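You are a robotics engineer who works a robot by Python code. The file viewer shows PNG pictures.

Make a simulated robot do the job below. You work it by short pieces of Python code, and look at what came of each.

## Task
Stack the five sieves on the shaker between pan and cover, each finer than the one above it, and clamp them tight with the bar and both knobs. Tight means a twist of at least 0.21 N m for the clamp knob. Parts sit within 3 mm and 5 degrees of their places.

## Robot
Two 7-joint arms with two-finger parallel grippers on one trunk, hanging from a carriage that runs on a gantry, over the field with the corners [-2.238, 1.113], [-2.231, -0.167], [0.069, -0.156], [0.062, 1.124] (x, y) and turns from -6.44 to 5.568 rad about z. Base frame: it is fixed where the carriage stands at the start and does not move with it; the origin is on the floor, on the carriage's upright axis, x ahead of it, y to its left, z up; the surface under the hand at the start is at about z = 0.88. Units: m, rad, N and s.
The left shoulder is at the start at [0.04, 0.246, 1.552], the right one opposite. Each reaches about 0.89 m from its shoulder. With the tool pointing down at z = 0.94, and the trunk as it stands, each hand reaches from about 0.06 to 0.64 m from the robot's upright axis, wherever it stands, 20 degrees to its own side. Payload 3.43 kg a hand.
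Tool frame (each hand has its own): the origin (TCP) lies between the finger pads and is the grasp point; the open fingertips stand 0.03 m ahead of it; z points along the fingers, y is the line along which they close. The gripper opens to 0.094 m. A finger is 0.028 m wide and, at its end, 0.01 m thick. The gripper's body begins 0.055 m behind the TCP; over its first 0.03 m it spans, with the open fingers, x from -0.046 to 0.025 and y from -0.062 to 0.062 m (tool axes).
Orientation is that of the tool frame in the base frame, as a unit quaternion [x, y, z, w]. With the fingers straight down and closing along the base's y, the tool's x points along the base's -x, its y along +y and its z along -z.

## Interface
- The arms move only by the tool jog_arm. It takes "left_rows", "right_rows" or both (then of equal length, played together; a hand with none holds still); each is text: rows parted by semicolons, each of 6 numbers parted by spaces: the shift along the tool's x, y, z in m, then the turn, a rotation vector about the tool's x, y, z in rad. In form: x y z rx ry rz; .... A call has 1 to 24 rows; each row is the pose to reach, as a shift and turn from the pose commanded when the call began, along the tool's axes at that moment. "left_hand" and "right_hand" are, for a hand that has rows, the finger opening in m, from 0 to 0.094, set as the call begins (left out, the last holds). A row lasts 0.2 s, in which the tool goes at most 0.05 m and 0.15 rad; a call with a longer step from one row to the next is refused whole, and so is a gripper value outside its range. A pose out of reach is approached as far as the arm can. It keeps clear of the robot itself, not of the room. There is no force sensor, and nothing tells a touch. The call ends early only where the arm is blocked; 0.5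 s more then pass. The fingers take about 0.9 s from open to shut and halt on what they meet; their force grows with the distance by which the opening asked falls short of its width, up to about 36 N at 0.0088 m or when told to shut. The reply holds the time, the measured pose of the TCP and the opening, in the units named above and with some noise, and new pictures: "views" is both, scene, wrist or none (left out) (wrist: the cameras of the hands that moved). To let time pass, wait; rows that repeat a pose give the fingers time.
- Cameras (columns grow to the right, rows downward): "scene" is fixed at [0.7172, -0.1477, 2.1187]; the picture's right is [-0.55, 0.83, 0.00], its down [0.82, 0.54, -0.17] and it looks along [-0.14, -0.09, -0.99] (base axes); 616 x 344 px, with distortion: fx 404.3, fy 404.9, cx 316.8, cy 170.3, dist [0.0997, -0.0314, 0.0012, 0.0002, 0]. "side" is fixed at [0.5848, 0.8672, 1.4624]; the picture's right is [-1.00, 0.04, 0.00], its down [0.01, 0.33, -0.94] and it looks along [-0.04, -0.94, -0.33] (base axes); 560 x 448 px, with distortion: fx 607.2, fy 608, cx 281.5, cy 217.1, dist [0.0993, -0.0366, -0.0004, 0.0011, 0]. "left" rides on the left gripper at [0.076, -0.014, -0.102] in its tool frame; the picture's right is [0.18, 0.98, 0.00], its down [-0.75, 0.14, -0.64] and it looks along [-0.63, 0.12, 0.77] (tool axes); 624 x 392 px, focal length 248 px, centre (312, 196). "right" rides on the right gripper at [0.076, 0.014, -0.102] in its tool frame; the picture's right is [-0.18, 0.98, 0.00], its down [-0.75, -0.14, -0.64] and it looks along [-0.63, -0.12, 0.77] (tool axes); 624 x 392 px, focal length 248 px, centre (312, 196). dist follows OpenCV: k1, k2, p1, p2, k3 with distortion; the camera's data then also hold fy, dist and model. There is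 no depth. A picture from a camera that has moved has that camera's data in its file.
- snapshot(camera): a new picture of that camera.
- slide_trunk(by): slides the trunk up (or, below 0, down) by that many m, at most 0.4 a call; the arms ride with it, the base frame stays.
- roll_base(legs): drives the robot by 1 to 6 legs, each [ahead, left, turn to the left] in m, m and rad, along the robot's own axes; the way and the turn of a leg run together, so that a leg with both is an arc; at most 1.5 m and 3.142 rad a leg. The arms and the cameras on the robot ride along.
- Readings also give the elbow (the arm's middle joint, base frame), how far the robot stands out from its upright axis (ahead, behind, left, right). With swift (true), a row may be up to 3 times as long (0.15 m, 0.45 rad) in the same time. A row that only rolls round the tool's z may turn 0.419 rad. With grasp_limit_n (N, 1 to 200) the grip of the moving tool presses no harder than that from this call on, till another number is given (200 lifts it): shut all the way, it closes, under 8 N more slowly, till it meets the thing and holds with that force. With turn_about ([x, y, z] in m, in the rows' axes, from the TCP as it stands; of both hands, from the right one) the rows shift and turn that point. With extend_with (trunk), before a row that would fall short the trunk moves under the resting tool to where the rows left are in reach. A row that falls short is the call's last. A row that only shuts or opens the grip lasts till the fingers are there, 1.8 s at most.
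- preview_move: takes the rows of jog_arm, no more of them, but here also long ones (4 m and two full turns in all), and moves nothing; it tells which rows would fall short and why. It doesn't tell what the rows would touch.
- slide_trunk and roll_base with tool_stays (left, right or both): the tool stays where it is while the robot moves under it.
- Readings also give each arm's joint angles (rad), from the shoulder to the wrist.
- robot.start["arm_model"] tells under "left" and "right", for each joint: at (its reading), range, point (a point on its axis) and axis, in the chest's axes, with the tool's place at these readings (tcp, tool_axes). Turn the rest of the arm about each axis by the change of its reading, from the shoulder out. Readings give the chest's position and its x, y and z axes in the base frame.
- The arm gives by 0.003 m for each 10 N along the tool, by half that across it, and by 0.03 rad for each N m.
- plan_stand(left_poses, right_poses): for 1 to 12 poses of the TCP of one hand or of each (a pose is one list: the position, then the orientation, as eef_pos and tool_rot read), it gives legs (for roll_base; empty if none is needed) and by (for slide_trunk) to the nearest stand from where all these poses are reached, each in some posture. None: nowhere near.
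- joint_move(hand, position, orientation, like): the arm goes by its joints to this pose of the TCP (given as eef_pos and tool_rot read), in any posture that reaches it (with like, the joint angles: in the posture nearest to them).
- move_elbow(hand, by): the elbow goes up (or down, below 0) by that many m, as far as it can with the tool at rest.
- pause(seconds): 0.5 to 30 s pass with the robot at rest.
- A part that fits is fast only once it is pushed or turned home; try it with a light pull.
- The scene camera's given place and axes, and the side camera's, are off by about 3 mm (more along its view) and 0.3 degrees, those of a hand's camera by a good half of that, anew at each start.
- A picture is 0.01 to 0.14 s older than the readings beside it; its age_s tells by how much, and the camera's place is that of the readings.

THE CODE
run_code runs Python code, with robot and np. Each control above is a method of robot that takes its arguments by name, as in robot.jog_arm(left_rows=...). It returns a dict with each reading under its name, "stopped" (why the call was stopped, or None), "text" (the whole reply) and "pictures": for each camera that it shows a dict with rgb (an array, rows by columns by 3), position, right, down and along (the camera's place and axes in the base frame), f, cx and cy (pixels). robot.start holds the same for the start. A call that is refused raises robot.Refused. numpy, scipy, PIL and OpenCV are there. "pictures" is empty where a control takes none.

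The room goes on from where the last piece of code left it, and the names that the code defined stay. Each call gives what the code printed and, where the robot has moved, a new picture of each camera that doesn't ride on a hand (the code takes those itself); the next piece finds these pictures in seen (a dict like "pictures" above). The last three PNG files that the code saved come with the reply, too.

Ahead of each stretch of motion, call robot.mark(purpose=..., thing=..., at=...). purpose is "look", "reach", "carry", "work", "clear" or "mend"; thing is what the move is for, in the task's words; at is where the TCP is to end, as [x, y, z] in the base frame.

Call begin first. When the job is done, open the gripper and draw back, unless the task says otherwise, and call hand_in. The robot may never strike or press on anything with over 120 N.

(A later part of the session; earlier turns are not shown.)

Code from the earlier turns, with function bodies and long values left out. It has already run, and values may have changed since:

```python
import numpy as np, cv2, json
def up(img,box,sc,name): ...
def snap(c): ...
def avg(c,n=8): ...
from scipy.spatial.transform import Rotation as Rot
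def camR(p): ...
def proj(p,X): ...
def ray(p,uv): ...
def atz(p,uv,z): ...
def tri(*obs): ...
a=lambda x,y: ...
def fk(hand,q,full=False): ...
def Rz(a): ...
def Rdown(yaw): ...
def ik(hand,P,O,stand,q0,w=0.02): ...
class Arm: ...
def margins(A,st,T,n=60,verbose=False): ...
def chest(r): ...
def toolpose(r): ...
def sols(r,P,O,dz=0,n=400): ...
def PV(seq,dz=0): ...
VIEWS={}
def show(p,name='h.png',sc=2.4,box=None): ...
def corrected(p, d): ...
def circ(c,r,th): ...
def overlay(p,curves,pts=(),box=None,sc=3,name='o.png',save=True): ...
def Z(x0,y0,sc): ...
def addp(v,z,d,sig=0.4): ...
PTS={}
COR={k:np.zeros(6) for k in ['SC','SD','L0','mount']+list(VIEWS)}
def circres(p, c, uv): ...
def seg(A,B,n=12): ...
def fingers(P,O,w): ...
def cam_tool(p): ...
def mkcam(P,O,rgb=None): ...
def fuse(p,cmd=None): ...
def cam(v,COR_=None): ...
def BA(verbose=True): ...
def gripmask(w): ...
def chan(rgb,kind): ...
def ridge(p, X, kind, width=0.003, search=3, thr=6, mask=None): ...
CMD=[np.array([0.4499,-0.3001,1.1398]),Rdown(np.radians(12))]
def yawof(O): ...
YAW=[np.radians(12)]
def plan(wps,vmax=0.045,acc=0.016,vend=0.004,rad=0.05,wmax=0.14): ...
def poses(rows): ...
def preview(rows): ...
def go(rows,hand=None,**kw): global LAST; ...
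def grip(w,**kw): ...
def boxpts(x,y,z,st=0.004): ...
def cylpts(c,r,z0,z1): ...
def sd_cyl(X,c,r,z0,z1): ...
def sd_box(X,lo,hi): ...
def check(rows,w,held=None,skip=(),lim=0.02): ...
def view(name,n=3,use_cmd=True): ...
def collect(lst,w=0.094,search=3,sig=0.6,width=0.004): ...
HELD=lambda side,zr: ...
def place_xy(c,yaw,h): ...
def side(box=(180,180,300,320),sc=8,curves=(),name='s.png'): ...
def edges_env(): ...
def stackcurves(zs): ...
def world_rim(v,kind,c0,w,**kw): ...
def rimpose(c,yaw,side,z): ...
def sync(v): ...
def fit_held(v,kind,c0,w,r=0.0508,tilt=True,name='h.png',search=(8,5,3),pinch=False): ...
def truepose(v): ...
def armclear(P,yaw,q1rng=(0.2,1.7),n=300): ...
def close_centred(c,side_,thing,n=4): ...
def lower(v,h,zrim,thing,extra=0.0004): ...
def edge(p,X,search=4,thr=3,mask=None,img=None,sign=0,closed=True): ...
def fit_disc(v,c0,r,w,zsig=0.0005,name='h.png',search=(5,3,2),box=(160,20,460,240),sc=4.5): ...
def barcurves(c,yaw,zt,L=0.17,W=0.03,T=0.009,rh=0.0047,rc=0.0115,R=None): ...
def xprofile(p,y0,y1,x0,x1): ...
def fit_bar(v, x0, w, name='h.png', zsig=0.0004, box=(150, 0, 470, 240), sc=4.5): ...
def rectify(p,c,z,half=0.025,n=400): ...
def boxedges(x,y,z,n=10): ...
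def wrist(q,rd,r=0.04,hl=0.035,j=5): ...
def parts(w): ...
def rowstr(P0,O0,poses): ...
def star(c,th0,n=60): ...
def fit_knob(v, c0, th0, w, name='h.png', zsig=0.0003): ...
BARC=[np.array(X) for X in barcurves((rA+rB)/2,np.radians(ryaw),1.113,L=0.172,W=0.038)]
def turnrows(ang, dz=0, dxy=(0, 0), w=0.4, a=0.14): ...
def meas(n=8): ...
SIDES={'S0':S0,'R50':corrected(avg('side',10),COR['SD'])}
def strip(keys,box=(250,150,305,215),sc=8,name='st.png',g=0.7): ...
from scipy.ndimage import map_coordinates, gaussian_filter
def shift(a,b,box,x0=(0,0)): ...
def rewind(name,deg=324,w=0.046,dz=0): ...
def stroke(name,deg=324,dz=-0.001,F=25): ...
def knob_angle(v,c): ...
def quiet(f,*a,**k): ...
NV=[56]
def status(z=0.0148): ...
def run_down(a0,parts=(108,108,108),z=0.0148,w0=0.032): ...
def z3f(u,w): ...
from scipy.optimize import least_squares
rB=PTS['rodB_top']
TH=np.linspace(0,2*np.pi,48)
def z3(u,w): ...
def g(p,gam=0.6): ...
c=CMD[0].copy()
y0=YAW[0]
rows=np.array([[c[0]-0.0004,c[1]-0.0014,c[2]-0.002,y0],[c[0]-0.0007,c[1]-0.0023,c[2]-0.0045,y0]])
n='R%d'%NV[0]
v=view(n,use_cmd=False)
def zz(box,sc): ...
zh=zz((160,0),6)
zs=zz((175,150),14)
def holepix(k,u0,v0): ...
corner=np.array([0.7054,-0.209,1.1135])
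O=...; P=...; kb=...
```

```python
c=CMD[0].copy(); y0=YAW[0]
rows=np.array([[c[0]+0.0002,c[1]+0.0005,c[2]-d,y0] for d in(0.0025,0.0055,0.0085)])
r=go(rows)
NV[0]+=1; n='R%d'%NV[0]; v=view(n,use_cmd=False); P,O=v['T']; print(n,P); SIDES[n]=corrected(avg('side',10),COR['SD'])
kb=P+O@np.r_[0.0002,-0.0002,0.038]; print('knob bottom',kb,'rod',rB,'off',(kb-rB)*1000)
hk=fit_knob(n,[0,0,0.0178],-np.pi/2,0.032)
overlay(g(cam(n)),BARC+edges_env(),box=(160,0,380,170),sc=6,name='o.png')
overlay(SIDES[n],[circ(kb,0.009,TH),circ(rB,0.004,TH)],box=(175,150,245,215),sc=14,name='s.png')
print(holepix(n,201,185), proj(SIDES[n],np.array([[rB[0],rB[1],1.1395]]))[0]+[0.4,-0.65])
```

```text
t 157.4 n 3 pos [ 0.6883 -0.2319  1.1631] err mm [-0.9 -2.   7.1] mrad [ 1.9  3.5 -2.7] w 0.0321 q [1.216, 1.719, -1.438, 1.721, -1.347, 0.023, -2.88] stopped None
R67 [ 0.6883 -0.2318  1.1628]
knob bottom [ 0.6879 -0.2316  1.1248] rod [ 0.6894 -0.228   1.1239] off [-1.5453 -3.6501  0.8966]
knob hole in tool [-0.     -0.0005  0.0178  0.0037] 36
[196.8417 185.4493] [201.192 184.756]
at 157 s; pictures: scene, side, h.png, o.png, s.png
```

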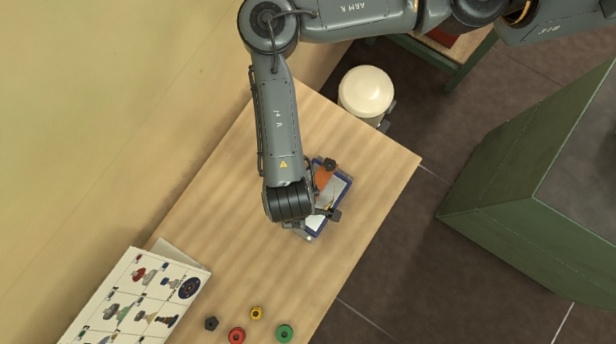

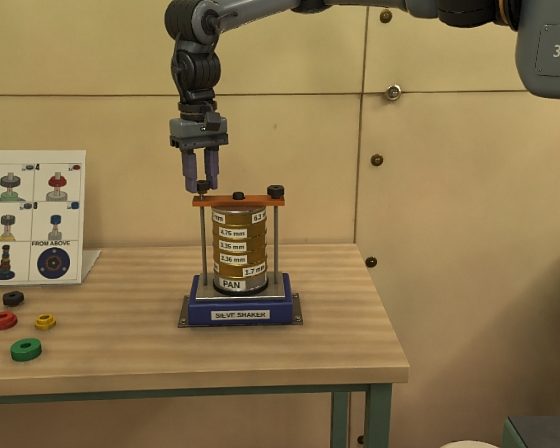

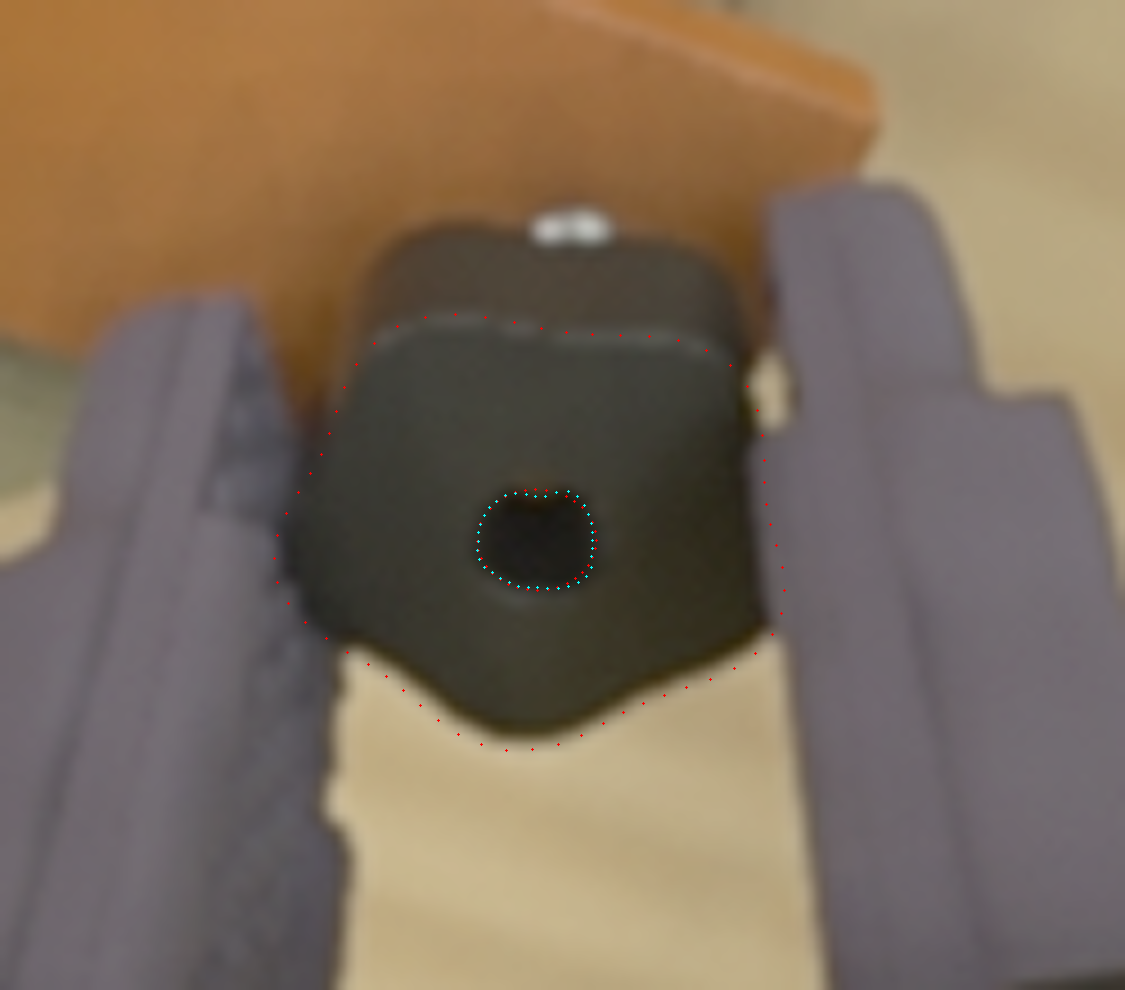

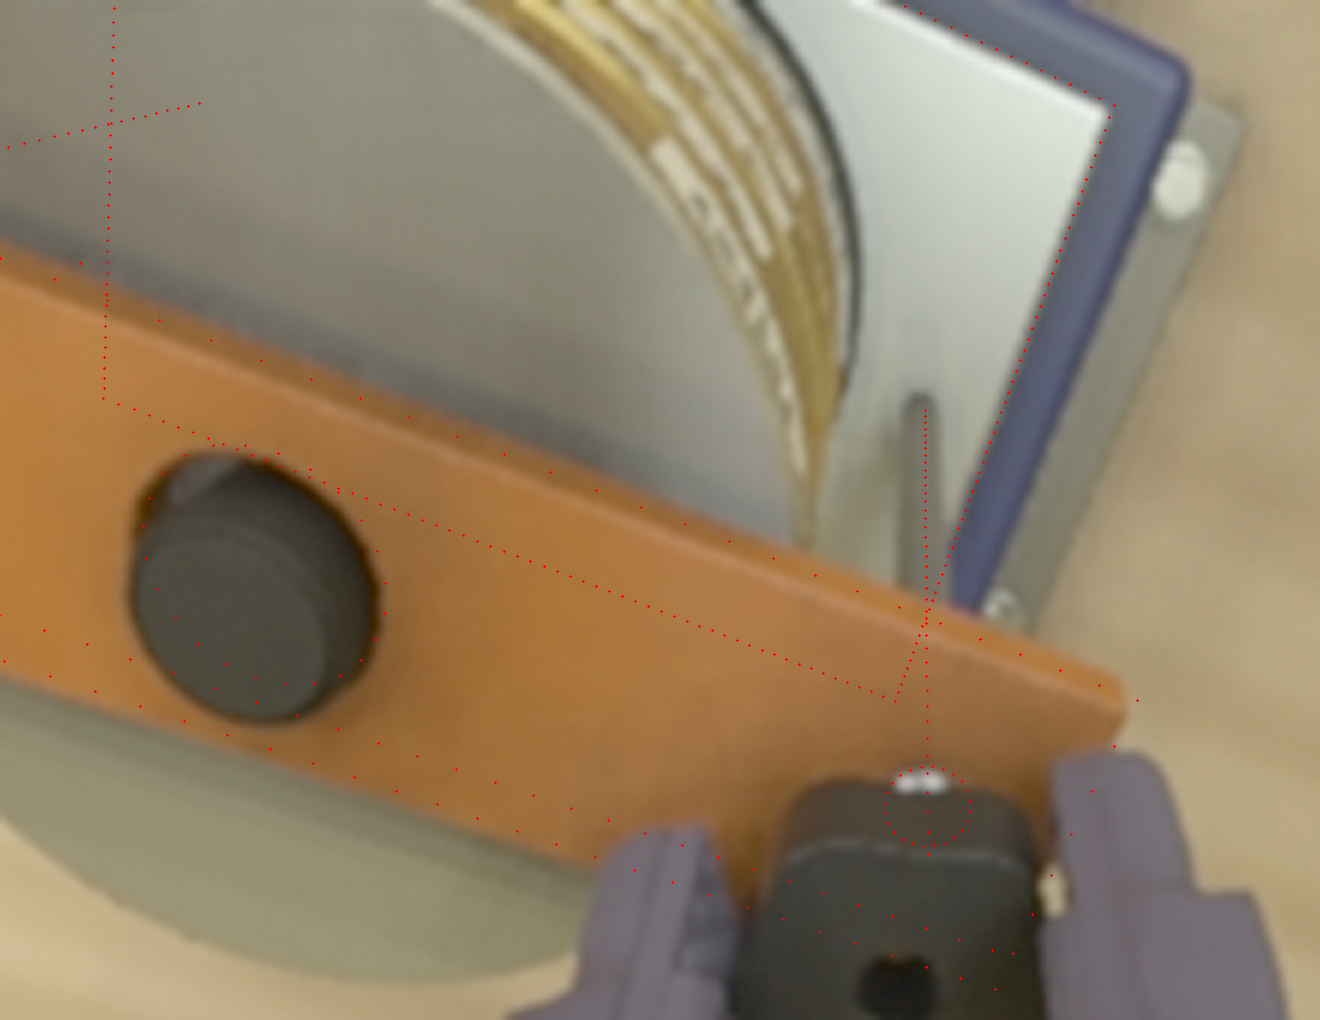

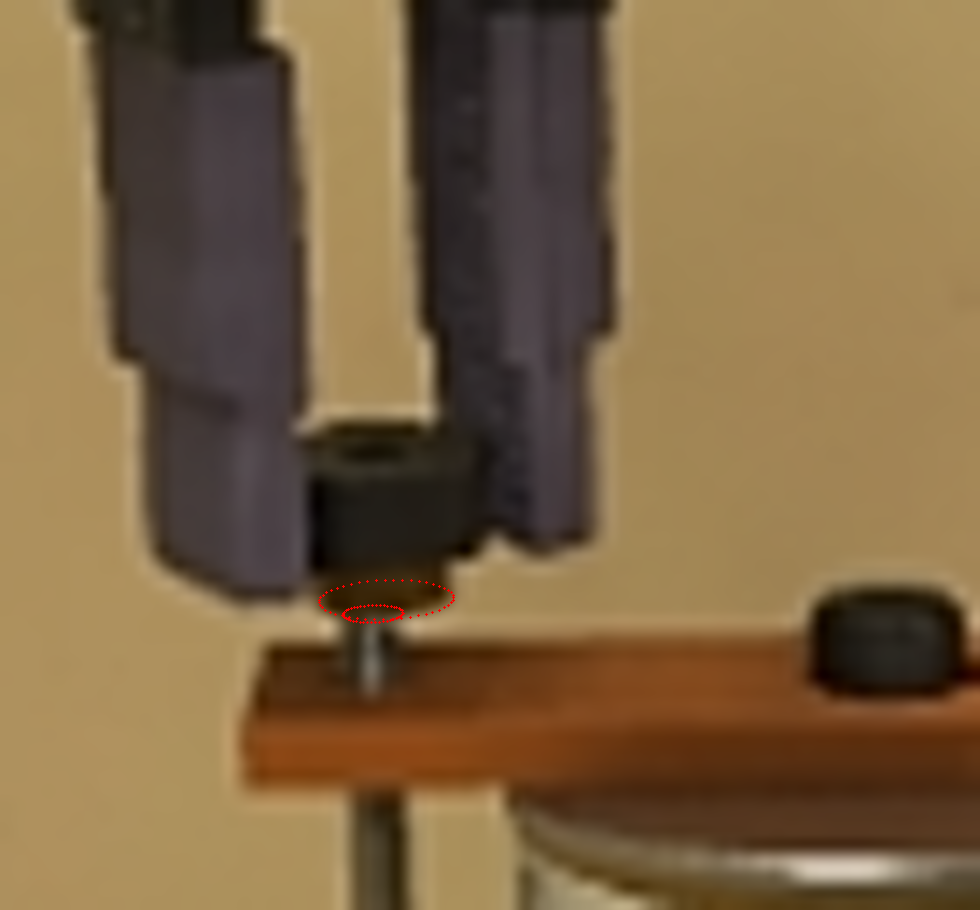

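```python
robot.mark(purpose='mend',thing='second clamp knob',at=[0.6894,-0.228,1.160])
c=CMD[0].copy(); y0=YAW[0]
rows=np.array([[c[0],c[1],1.1605,y0],[0.6895,-0.2288,1.1612,y0],[0.6897,-0.2281,1.1605,y0]])
r=go(rows)
NV[0]+=1; n='R%d'%NV[0]; v=view(n,use_cmd=False); P,O=v['T']; print(n,P); SIDES[n]=corrected(avg('side',10),COR['SD'])
kb=P+O@np.r_[0.0002,-0.0002,0.038]; print('knob bottom',kb,'rod',rB,'off',(kb-rB)*1000)
overlay(g(cam(n)),BARC+edges_env(),box=(160,0,380,170),sc=6,name='o.png')
overlay(SIDES[n],[circ(kb,0.009,TH),circ(rB,0.004,TH)],box=(175,150,245,215),sc=14,name='s.png')
```

```text
t 158.3 n 3 pos [ 0.6902 -0.2288  1.1609] err mm [ 0.5 -0.7  0.4] mrad [-1.  -1.7 -5.4] w 0.0321 q [1.215, 1.71, -1.435, 1.719, -1.349, 0.016, -2.875] stopped None
R68 [ 0.6901 -0.2288  1.1608]
knob bottom [ 0.6898 -0.2288  1.1228] rod [ 0.6894 -0.228   1.1239] off [ 0.4307 -0.8238 -1.0765]
at 158 s; pictures: scene, side, o.png, s.png
```

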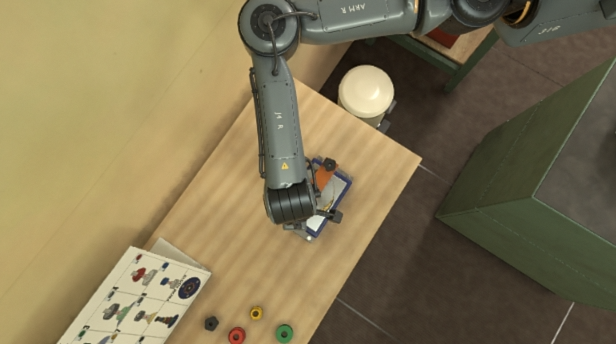

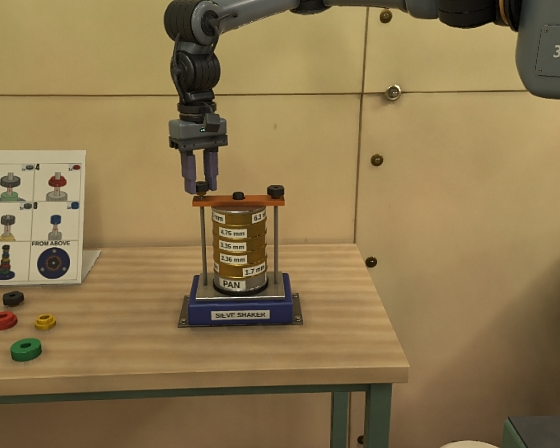

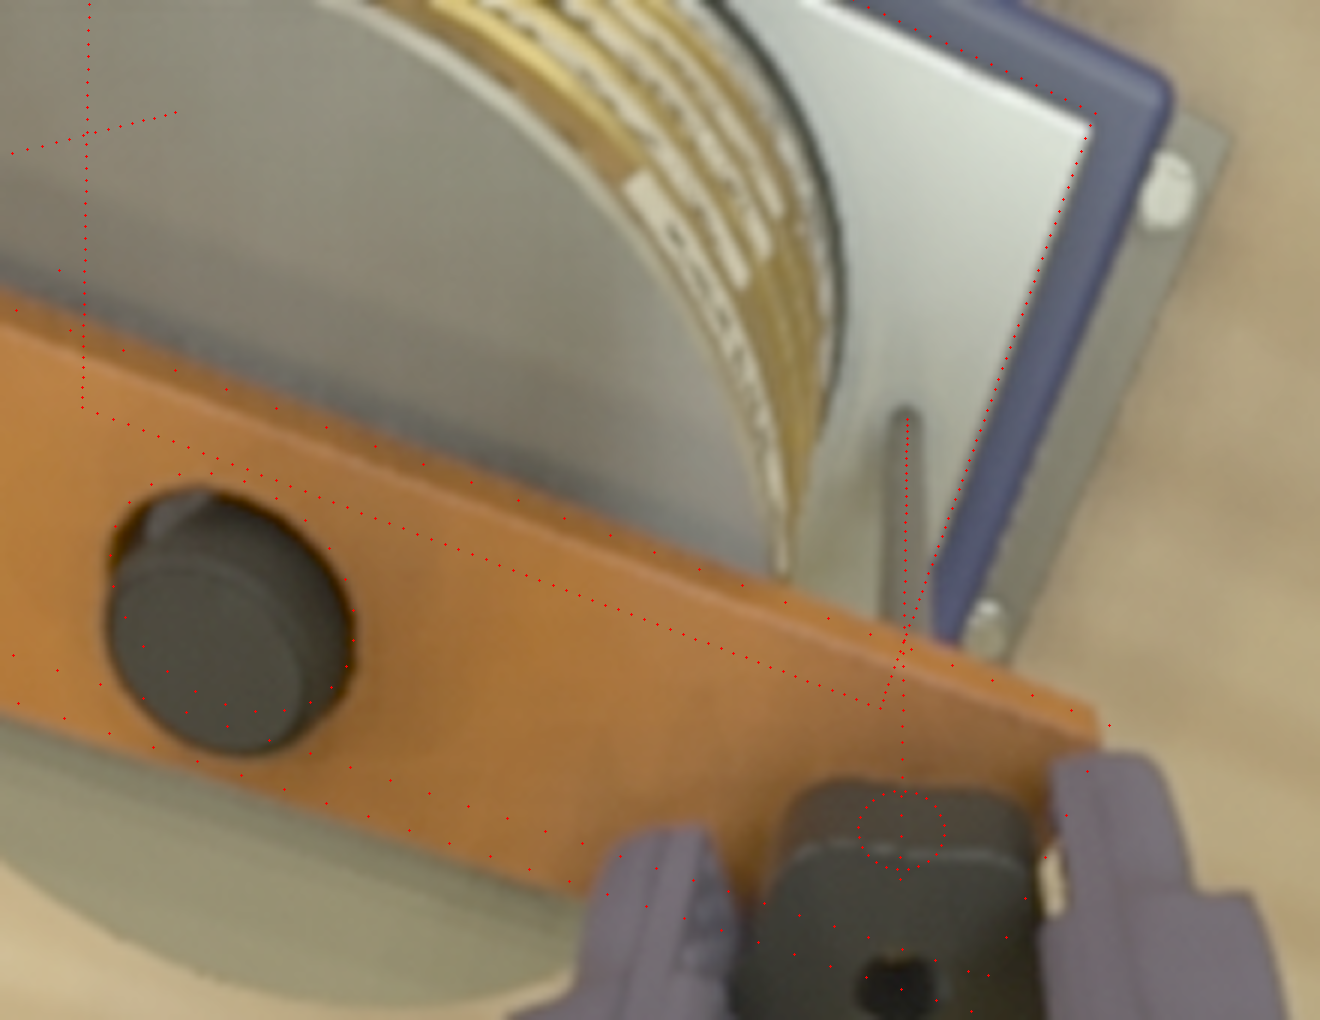

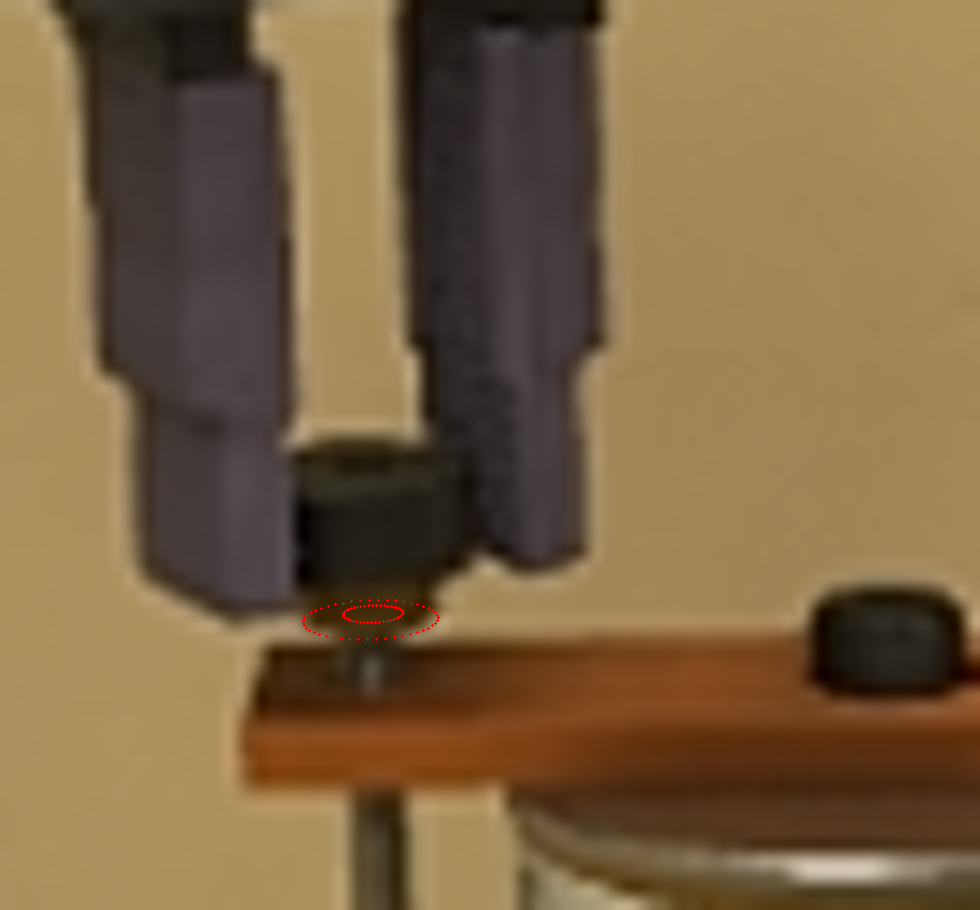

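```python
robot.mark(purpose='work',thing='second clamp knob',at=[0.6894,-0.228,1.156])
c=CMD[0].copy(); y0=YAW[0]
r=go(np.array([[c[0],c[1],1.158,y0],[c[0],c[1],1.1555,y0-0.03]]))
if r['right_eef_pos'][2]<1.1595:
    rows=turnrows(-np.radians(326),dz=-0.0016,w=0.42)
    try: print(robot.preview_move(right_rows=rowstr(*CMD,poses(rows)))['text'])
    except Exception as e: print('prev',e)
```

```text
t 159.0 n 2 pos [ 0.6898 -0.2275  1.156 ] err mm [0.1 0.6 0.5] mrad [ 0.   0.  -0.5] w 0.0321 q [1.206, 1.707, -1.442, 1.716, -1.335, 0.014, -2.848] stopped None
every row is in reach
at 159 s; pictures: scene, side
```

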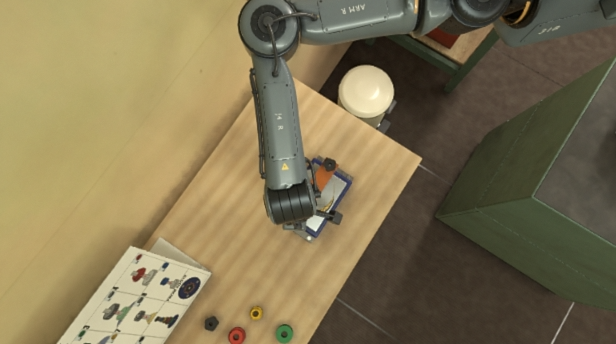

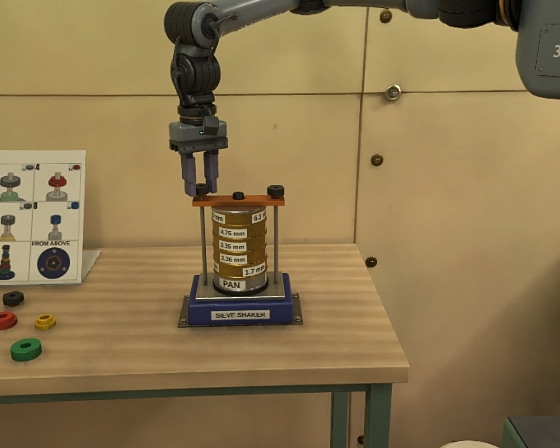

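```python
SIDES['B0']=corrected(avg('side',10),COR['SD'])
rows=turnrows(-np.radians(326),dz=-0.0012,w=0.42); rows[:,2]-=0.0015*np.minimum(1,np.arange(1,len(rows)+1)/2)
r=go(rows,swift=True)
BOXB=(244,190,290,210)
SIDES['S0old']=SIDES['S0']; SIDES['S0']=SIDES['B0']
s=status(0.0178)
print(holepix('B0',201,184.5))
strip(['B0',s['n']],box=(180,160,300,215),sc=6)
```

```text
t 162.5 n 16 pos [ 0.6903 -0.2291  1.1548] err mm [ 0.6 -1.   2. ] mrad [ 3.5 -2.8  3.1] w 0.0321 q [1.197, 1.712, -1.424, 1.723, -1.337, 0.017, 2.843] stopped None
{'n': 'R69', 'lag': np.float64(2.2), 'ang': np.float64(50.0), 'c': array([-0.0004, -0.0006,  0.0178,  0.0036]), 'w': 0.0321, 'bar': array([-0.02, -0.12]), 'P': array([ 0.6901, -0.2288,  1.1555]), 'yaw': np.float64(-25.7)}
[201.0922 184.683 ]
at 162 s; pictures: scene, side, h.png, st.png
```

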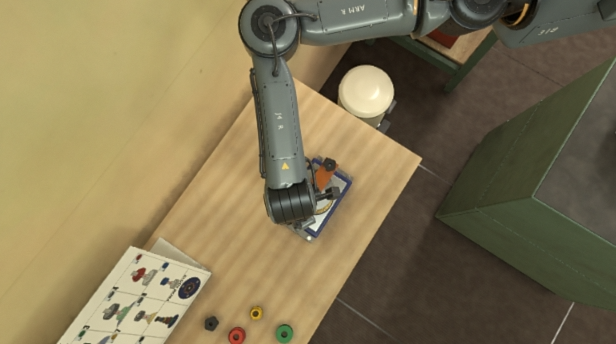

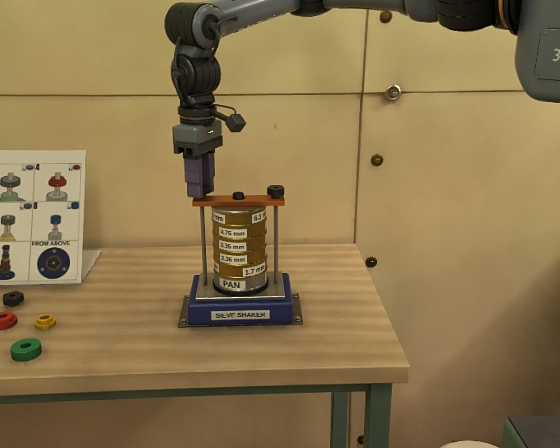

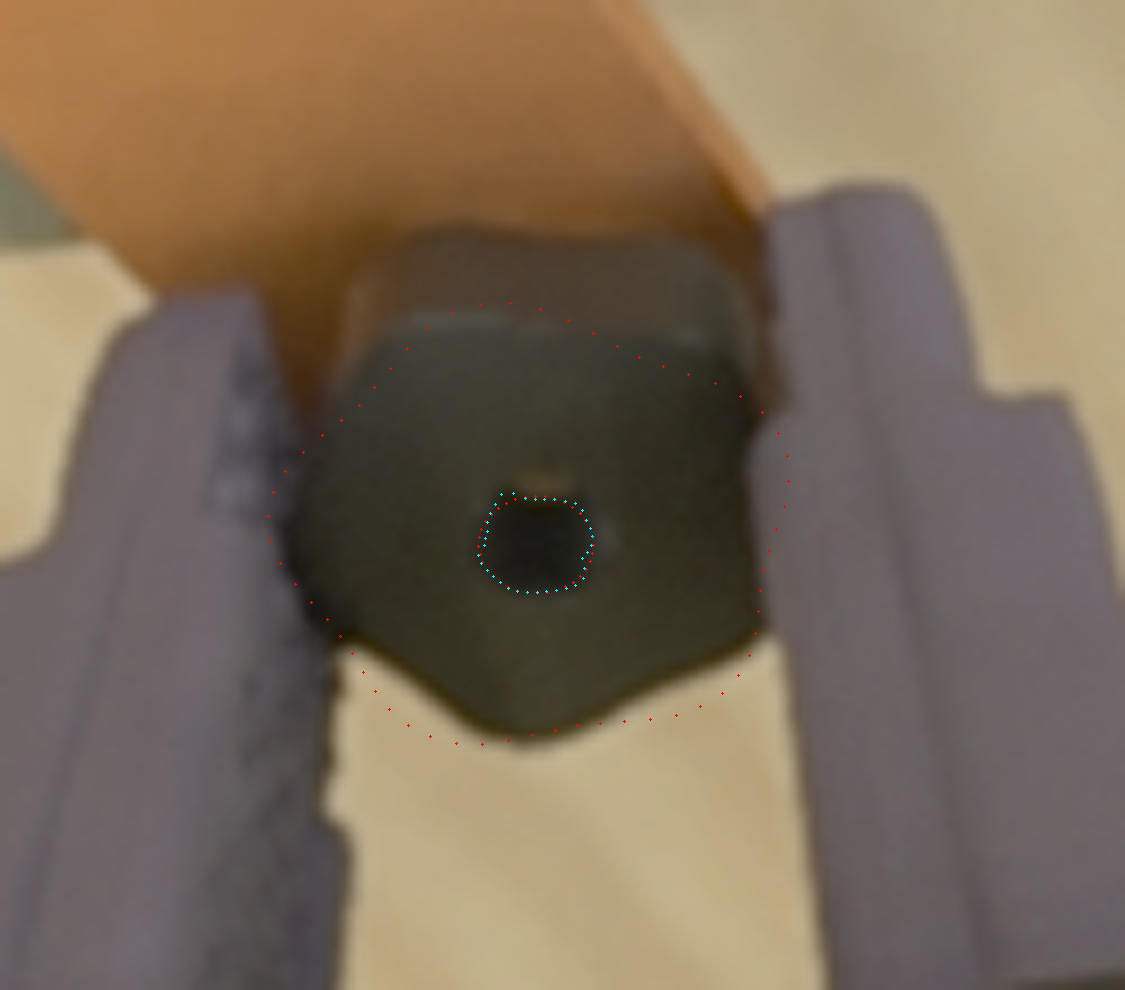

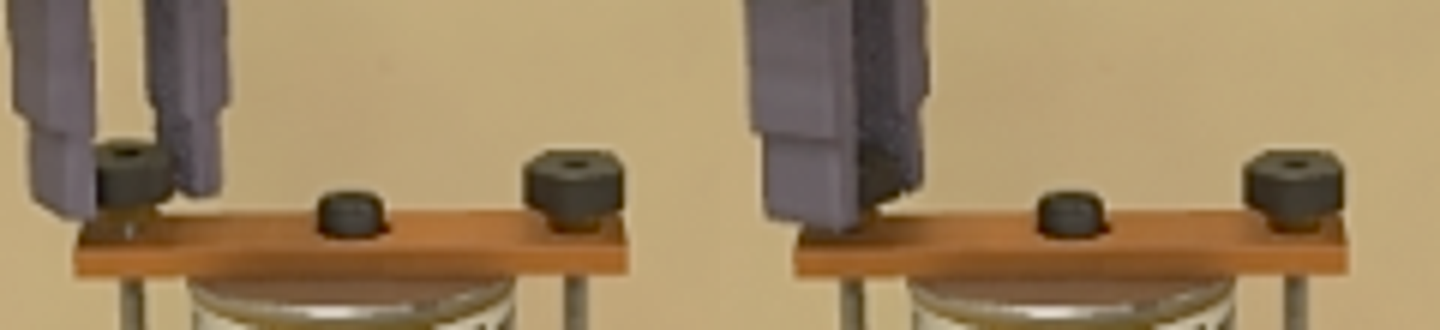

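```python
NV[0]+=1; n='R%d'%NV[0]; v=rewind(n,deg=327)
zk=0.0178-(1.1553-v['T'][0][2])
c=quiet(fit_knob,n,[0,0,zk],0,0.04); a0=knob_angle(n,c); hp=holepix(n,201,185.3); print(c,a0,hp)
strip(['B0',n],box=(186,176,216,208),sc=17,g=0.55,name='st2.png')
```

```text
t 163.2 n 1 pos [ 0.6887 -0.2282  1.1541] err mm [-1.  -0.1  1.3] mrad [0.  0.  1.1] w 0.0457 q [1.194, 1.71, -1.428, 1.719, -1.335, 0.017, 2.841] stopped None
t 167.0 n 16 pos [ 0.6887 -0.229   1.1519] err mm [-1.  -0.9 -0.9] mrad [ 0.8 -2.7  7.1] w 0.0457 q [0.93, 1.726, -1.201, 1.735, -1.293, 0.045, -2.852] stopped None
[ 0.6888 -0.2294  1.1521] 301.2811266146075
[0.0008 0.0005 0.0146 0.0038] 20.0 [198.549  195.0005]
at 167 s; pictures: scene, side, h.png, st2.png
```

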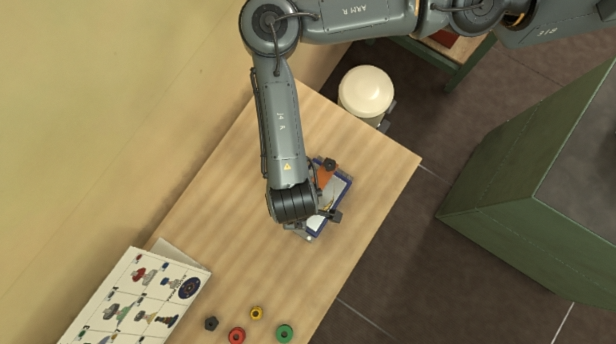

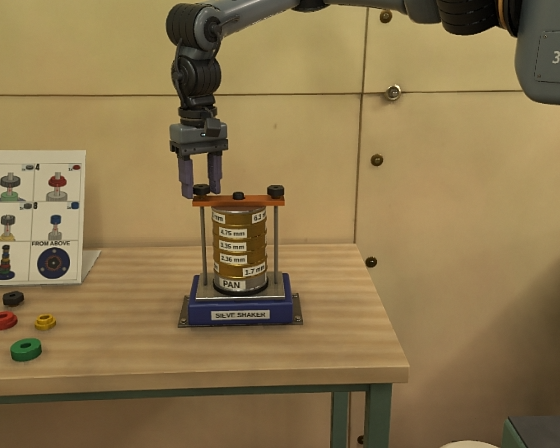

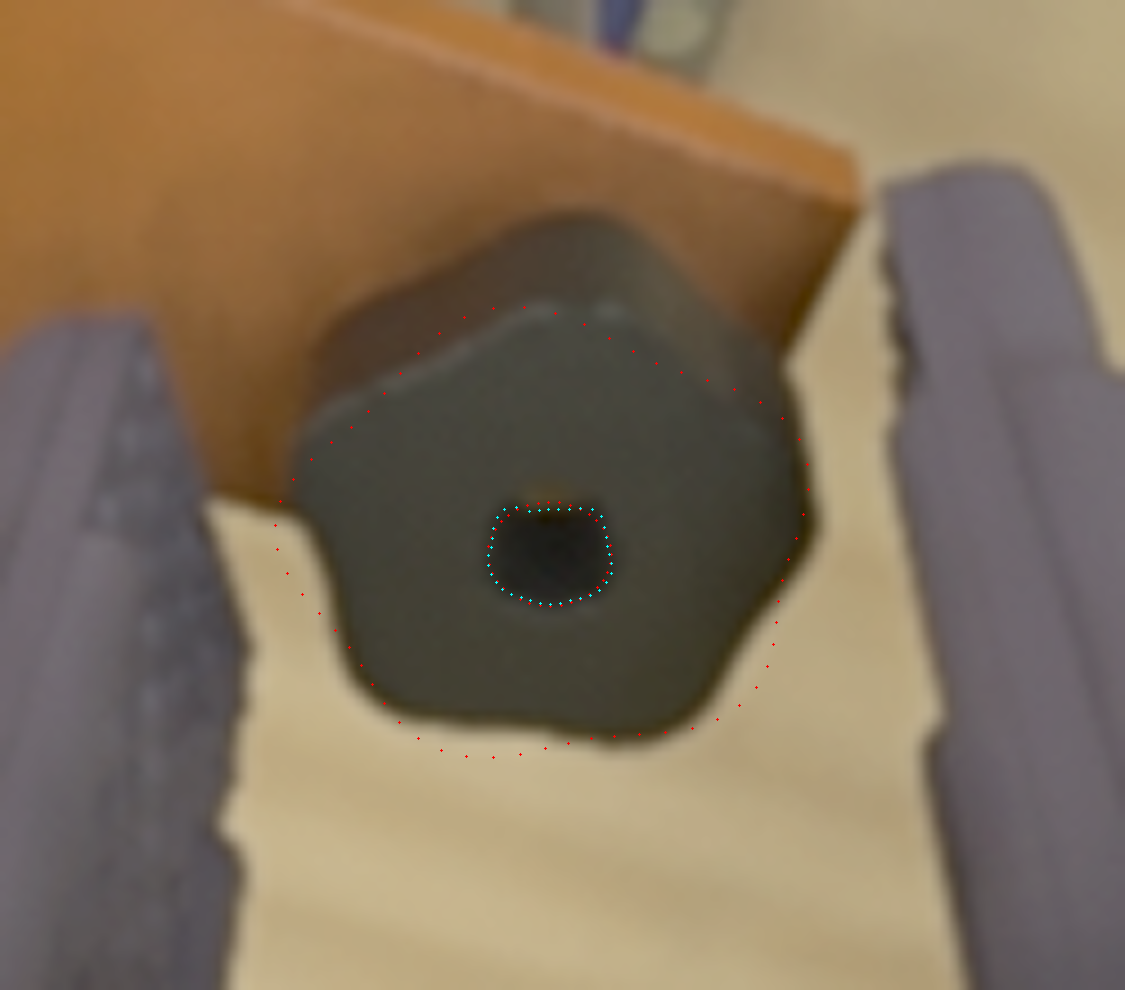

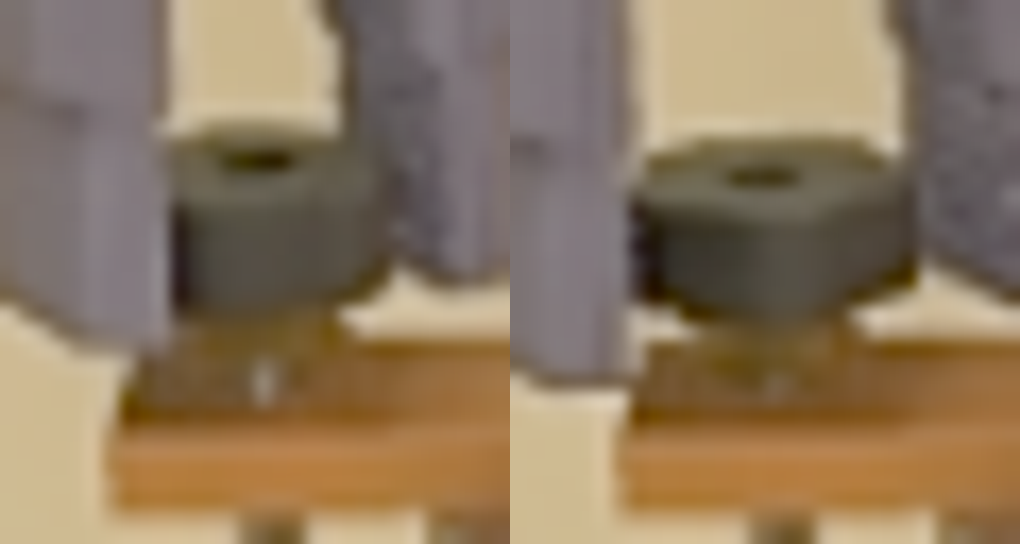

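```python
BOXB=(214,201,262,210)
print(shift('S0old',n,BOXB)/0.535, shift('S0',n,BOXB)/0.535)
for k in range(2):
    grip(0.0,grasp_limit_n=25)
    free=run_down(a0,parts=(325,),z=0.0146)
    if not free: break
    NV[0]+=1; n='R%d'%NV[0]; v=rewind(n,deg=325)
    c=quiet(fit_knob,n,[0,0,0.0146],0,0.04); a0=knob_angle(n,c); print(c,a0,'hole',shift('R70',n,(198,184,204,190),x0=(0,0.6*(k+1)))/0.535,'bar',shift('S0',n,BOXB)/0.535)
strip(['R70',n],box=(186,176,216,208),sc=17,g=0.55,name='st2.png')
```

```text
[-3.7314  0.0114] [0.0643 0.0149]
t 168.1 n 1 pos [ 0.6896 -0.2288  1.1533] err mm [-0.1 -0.7  0.5] mrad [ 0.8 -2.7 -3.5] w 0.032 q [0.93, 1.726, -1.201, 1.733, -1.292, 0.045, -2.845] stopped None
t 171.7 n 16 pos [ 0.6902 -0.2283  1.1524] err mm [ 0.5 -0.2  0.7] mrad [ 0.3 -8.2 -3.2] w 0.032 q [1.068, 1.716, -1.314, 1.726, -1.318, 0.028, 2.822] stopped None
{'n': 'R71', 'lag': np.float64(-4.3), 'ang': np.float64(20.5), 'c': array([ 0.0005, -0.0001,  0.0146,  0.0036]), 'w': 0.032, 'bar': array([ 0.24, -0.02]), 'P': array([ 0.6903, -0.228 ,  1.1525]), 'yaw': np.float64(-23.7)}
t 172.4 n 1 pos [ 0.6894 -0.2282  1.1543] err mm [-0.3 -0.1  2.6] mrad [-1.2 -5.9  1.1] w 0.046 q [1.068, 1.721, -1.312, 1.731, -1.321, 0.028, 2.817] stopped None
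t 176.1 n 16 pos [ 0.6892 -0.2282  1.1535] err mm [-0.5 -0.1  1.8] mrad [-1.  -1.7  5.4] w 0.046 q [0.777, 1.737, -1.075, 1.738, -1.264, 0.066, -2.84] stopped None
[ 0.6895 -0.2287  1.1531] 301.2811266146075
[ 0.0014 -0.0001  0.0146  0.0037] 54.5 hole [0.0893 1.0295] bar [0.0464 0.0142]
t 178.2 n 1 pos [ 0.6891 -0.2279  1.1533] err mm [-0.6  0.2  1.6] mrad [-3.7 -2.5 -1.8] w 0.032 q [0.777, 1.735, -1.075, 1.738, -1.264, 0.066, -2.834] stopped None
t 181.8 n 16 pos [ 0.6908 -0.2281  1.1517] err mm [1.1 0.  1.2] mrad [ 3.5 -2.8  3.1] w 0.032 q [1.021, 1.719, -1.269, 1.73, -1.316, 0.038, 2.817] stopped None
{'n': 'R73', 'lag': np.float64(2.2), 'ang': np.float64(52.50000000000001), 'c': array([ 0.0006, -0.0001,  0.0146,  0.0036]), 'w': 0.032, 'bar': array([ 0.25, -0.03]), 'P': array([ 0.6906, -0.2281,  1.152 ]), 'yaw': np.float64(-23.7)}
t 182.5 n 1 pos [ 0.6908 -0.2281  1.1517] err mm [1.1 0.  1.2] mrad [ 3.5 -2.8  3.1] w 0.046 q [1.021, 1.719, -1.269, 1.728, -1.316, 0.038, 2.817] stopped None
t 186.1 n 16 pos [ 0.6903 -0.2286  1.1514] err mm [ 0.6 -0.5  0.9] mrad [ 0.8 -2.7  7.1] w 0.046 q [0.768, 1.74, -1.066, 1.742, -1.26, 0.068, -2.84] stopped None
[ 0.6899 -0.2275  1.1516] 301.2811266146075
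[0.0007 0.0001 0.0146 0.0037] 21.0 hole [0.1862 2.0359] bar [0.0576 0.015 ]
at 186 s; pictures: scene, side, h.png, st2.png
```

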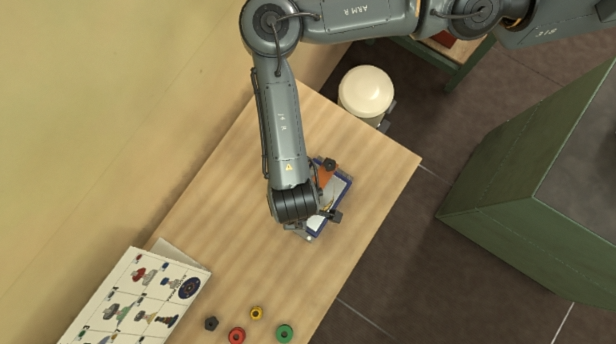

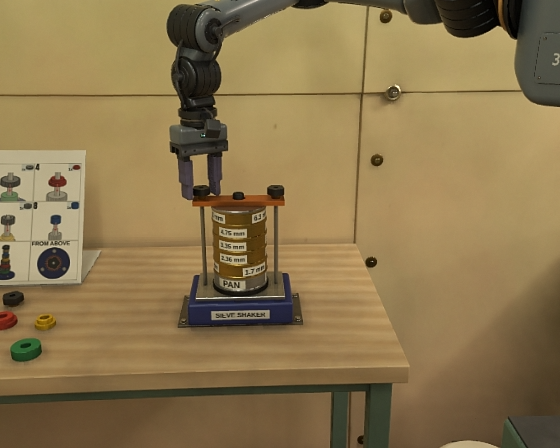

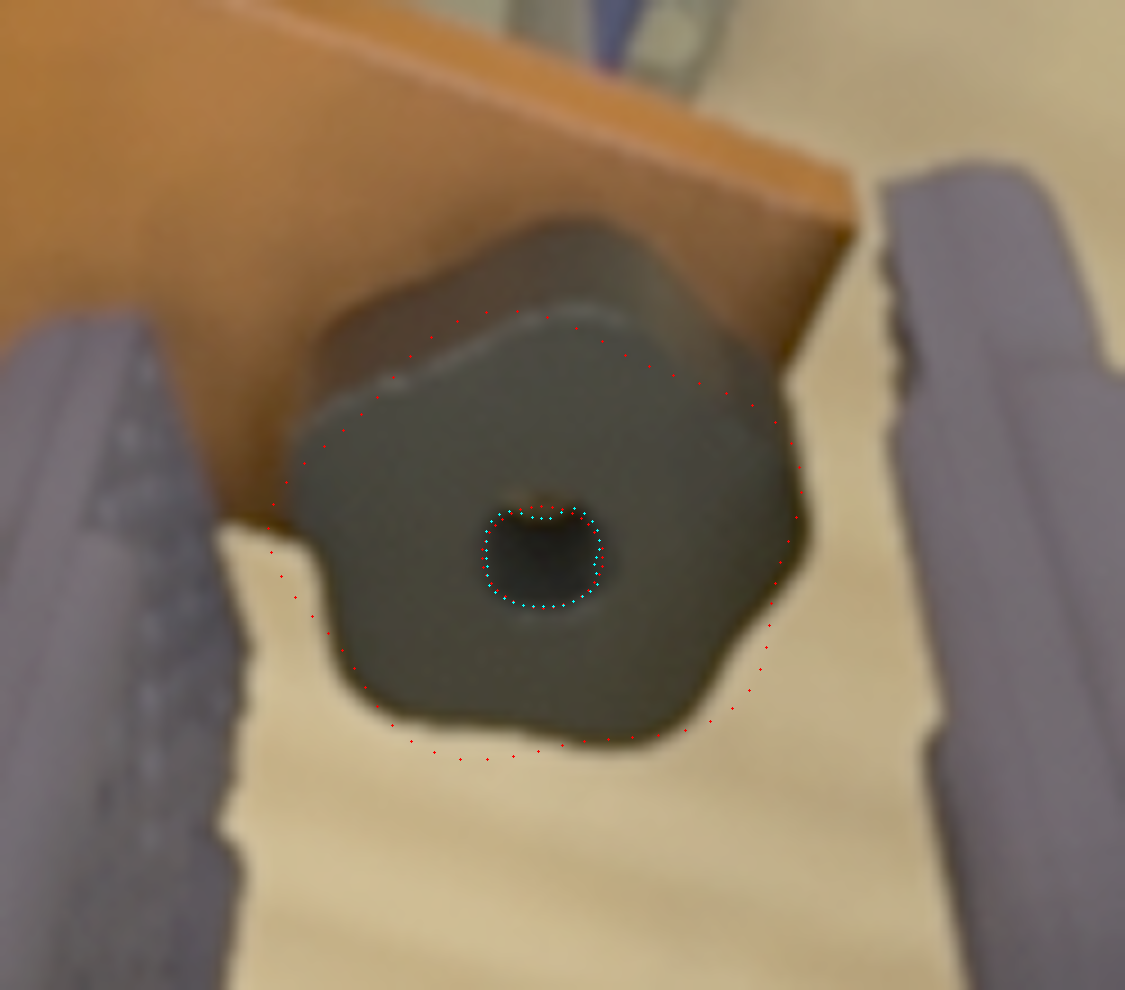

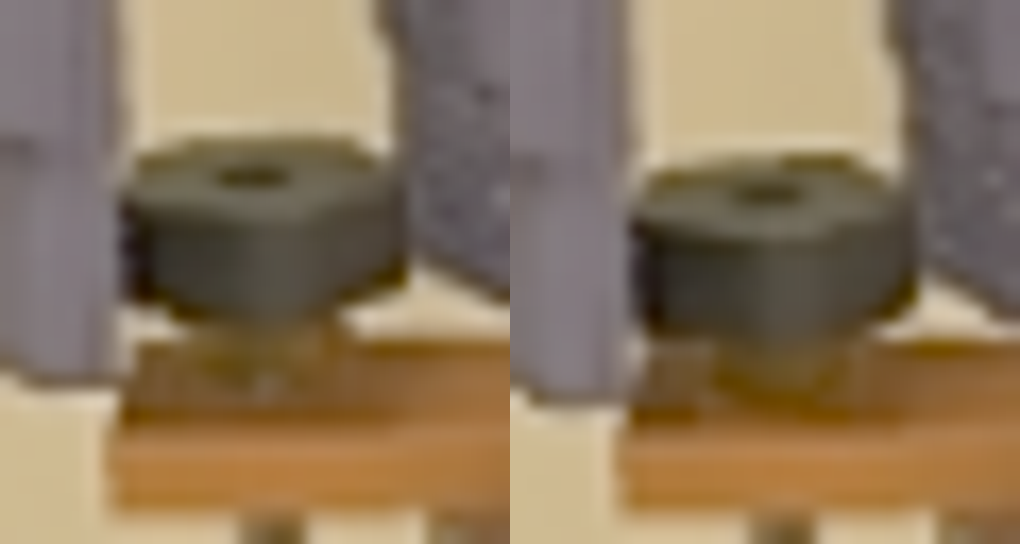

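```python
BOXB=(190,202,212,210)
print(shift('S0old',n,BOXB)/0.535, shift('S0',n,BOXB)/0.535)
grip(0.0,grasp_limit_n=25)
free=run_down(a0,parts=(324,),z=0.0146)
print(shift('S0old','R%d'%NV[0],BOXB)/0.535)
strip([n,'R%d'%NV[0]],box=(180,160,300,215),sc=6)
```

```text
[ 0.0408 -0.226 ] [0.0008 0.0215]
t 188.1 n 1 pos [ 0.6905 -0.2285  1.1515] err mm [ 0.8 -0.4  1. ] mrad [ 1.5 -5.4 -1.8] w 0.0321 q [0.768, 1.738, -1.066, 1.74, -1.26, 0.068, -2.831] stopped None
t 191.7 n 16 pos [ 0.6888 -0.2281  1.1512] err mm [-0.9  0.   1.8] mrad [ 2.  -0.4 -2.2] w 0.0321 q [0.958, 1.723, -1.223, 1.728, -1.299, 0.047, 2.806] stopped None
{'n': 'R75', 'lag': np.float64(-2.1), 'ang': np.float64(21.0), 'c': array([0.0008, 0.0005, 0.0146, 0.0041]), 'w': 0.0321, 'bar': array([0.04, 0.21]), 'P': array([ 0.6891, -0.2284,  1.1516]), 'yaw': np.float64(-22.7)}
CHANGE
[ 0.0814 -0.0983]
at 192 s; pictures: scene, side, h.png, st.png
```

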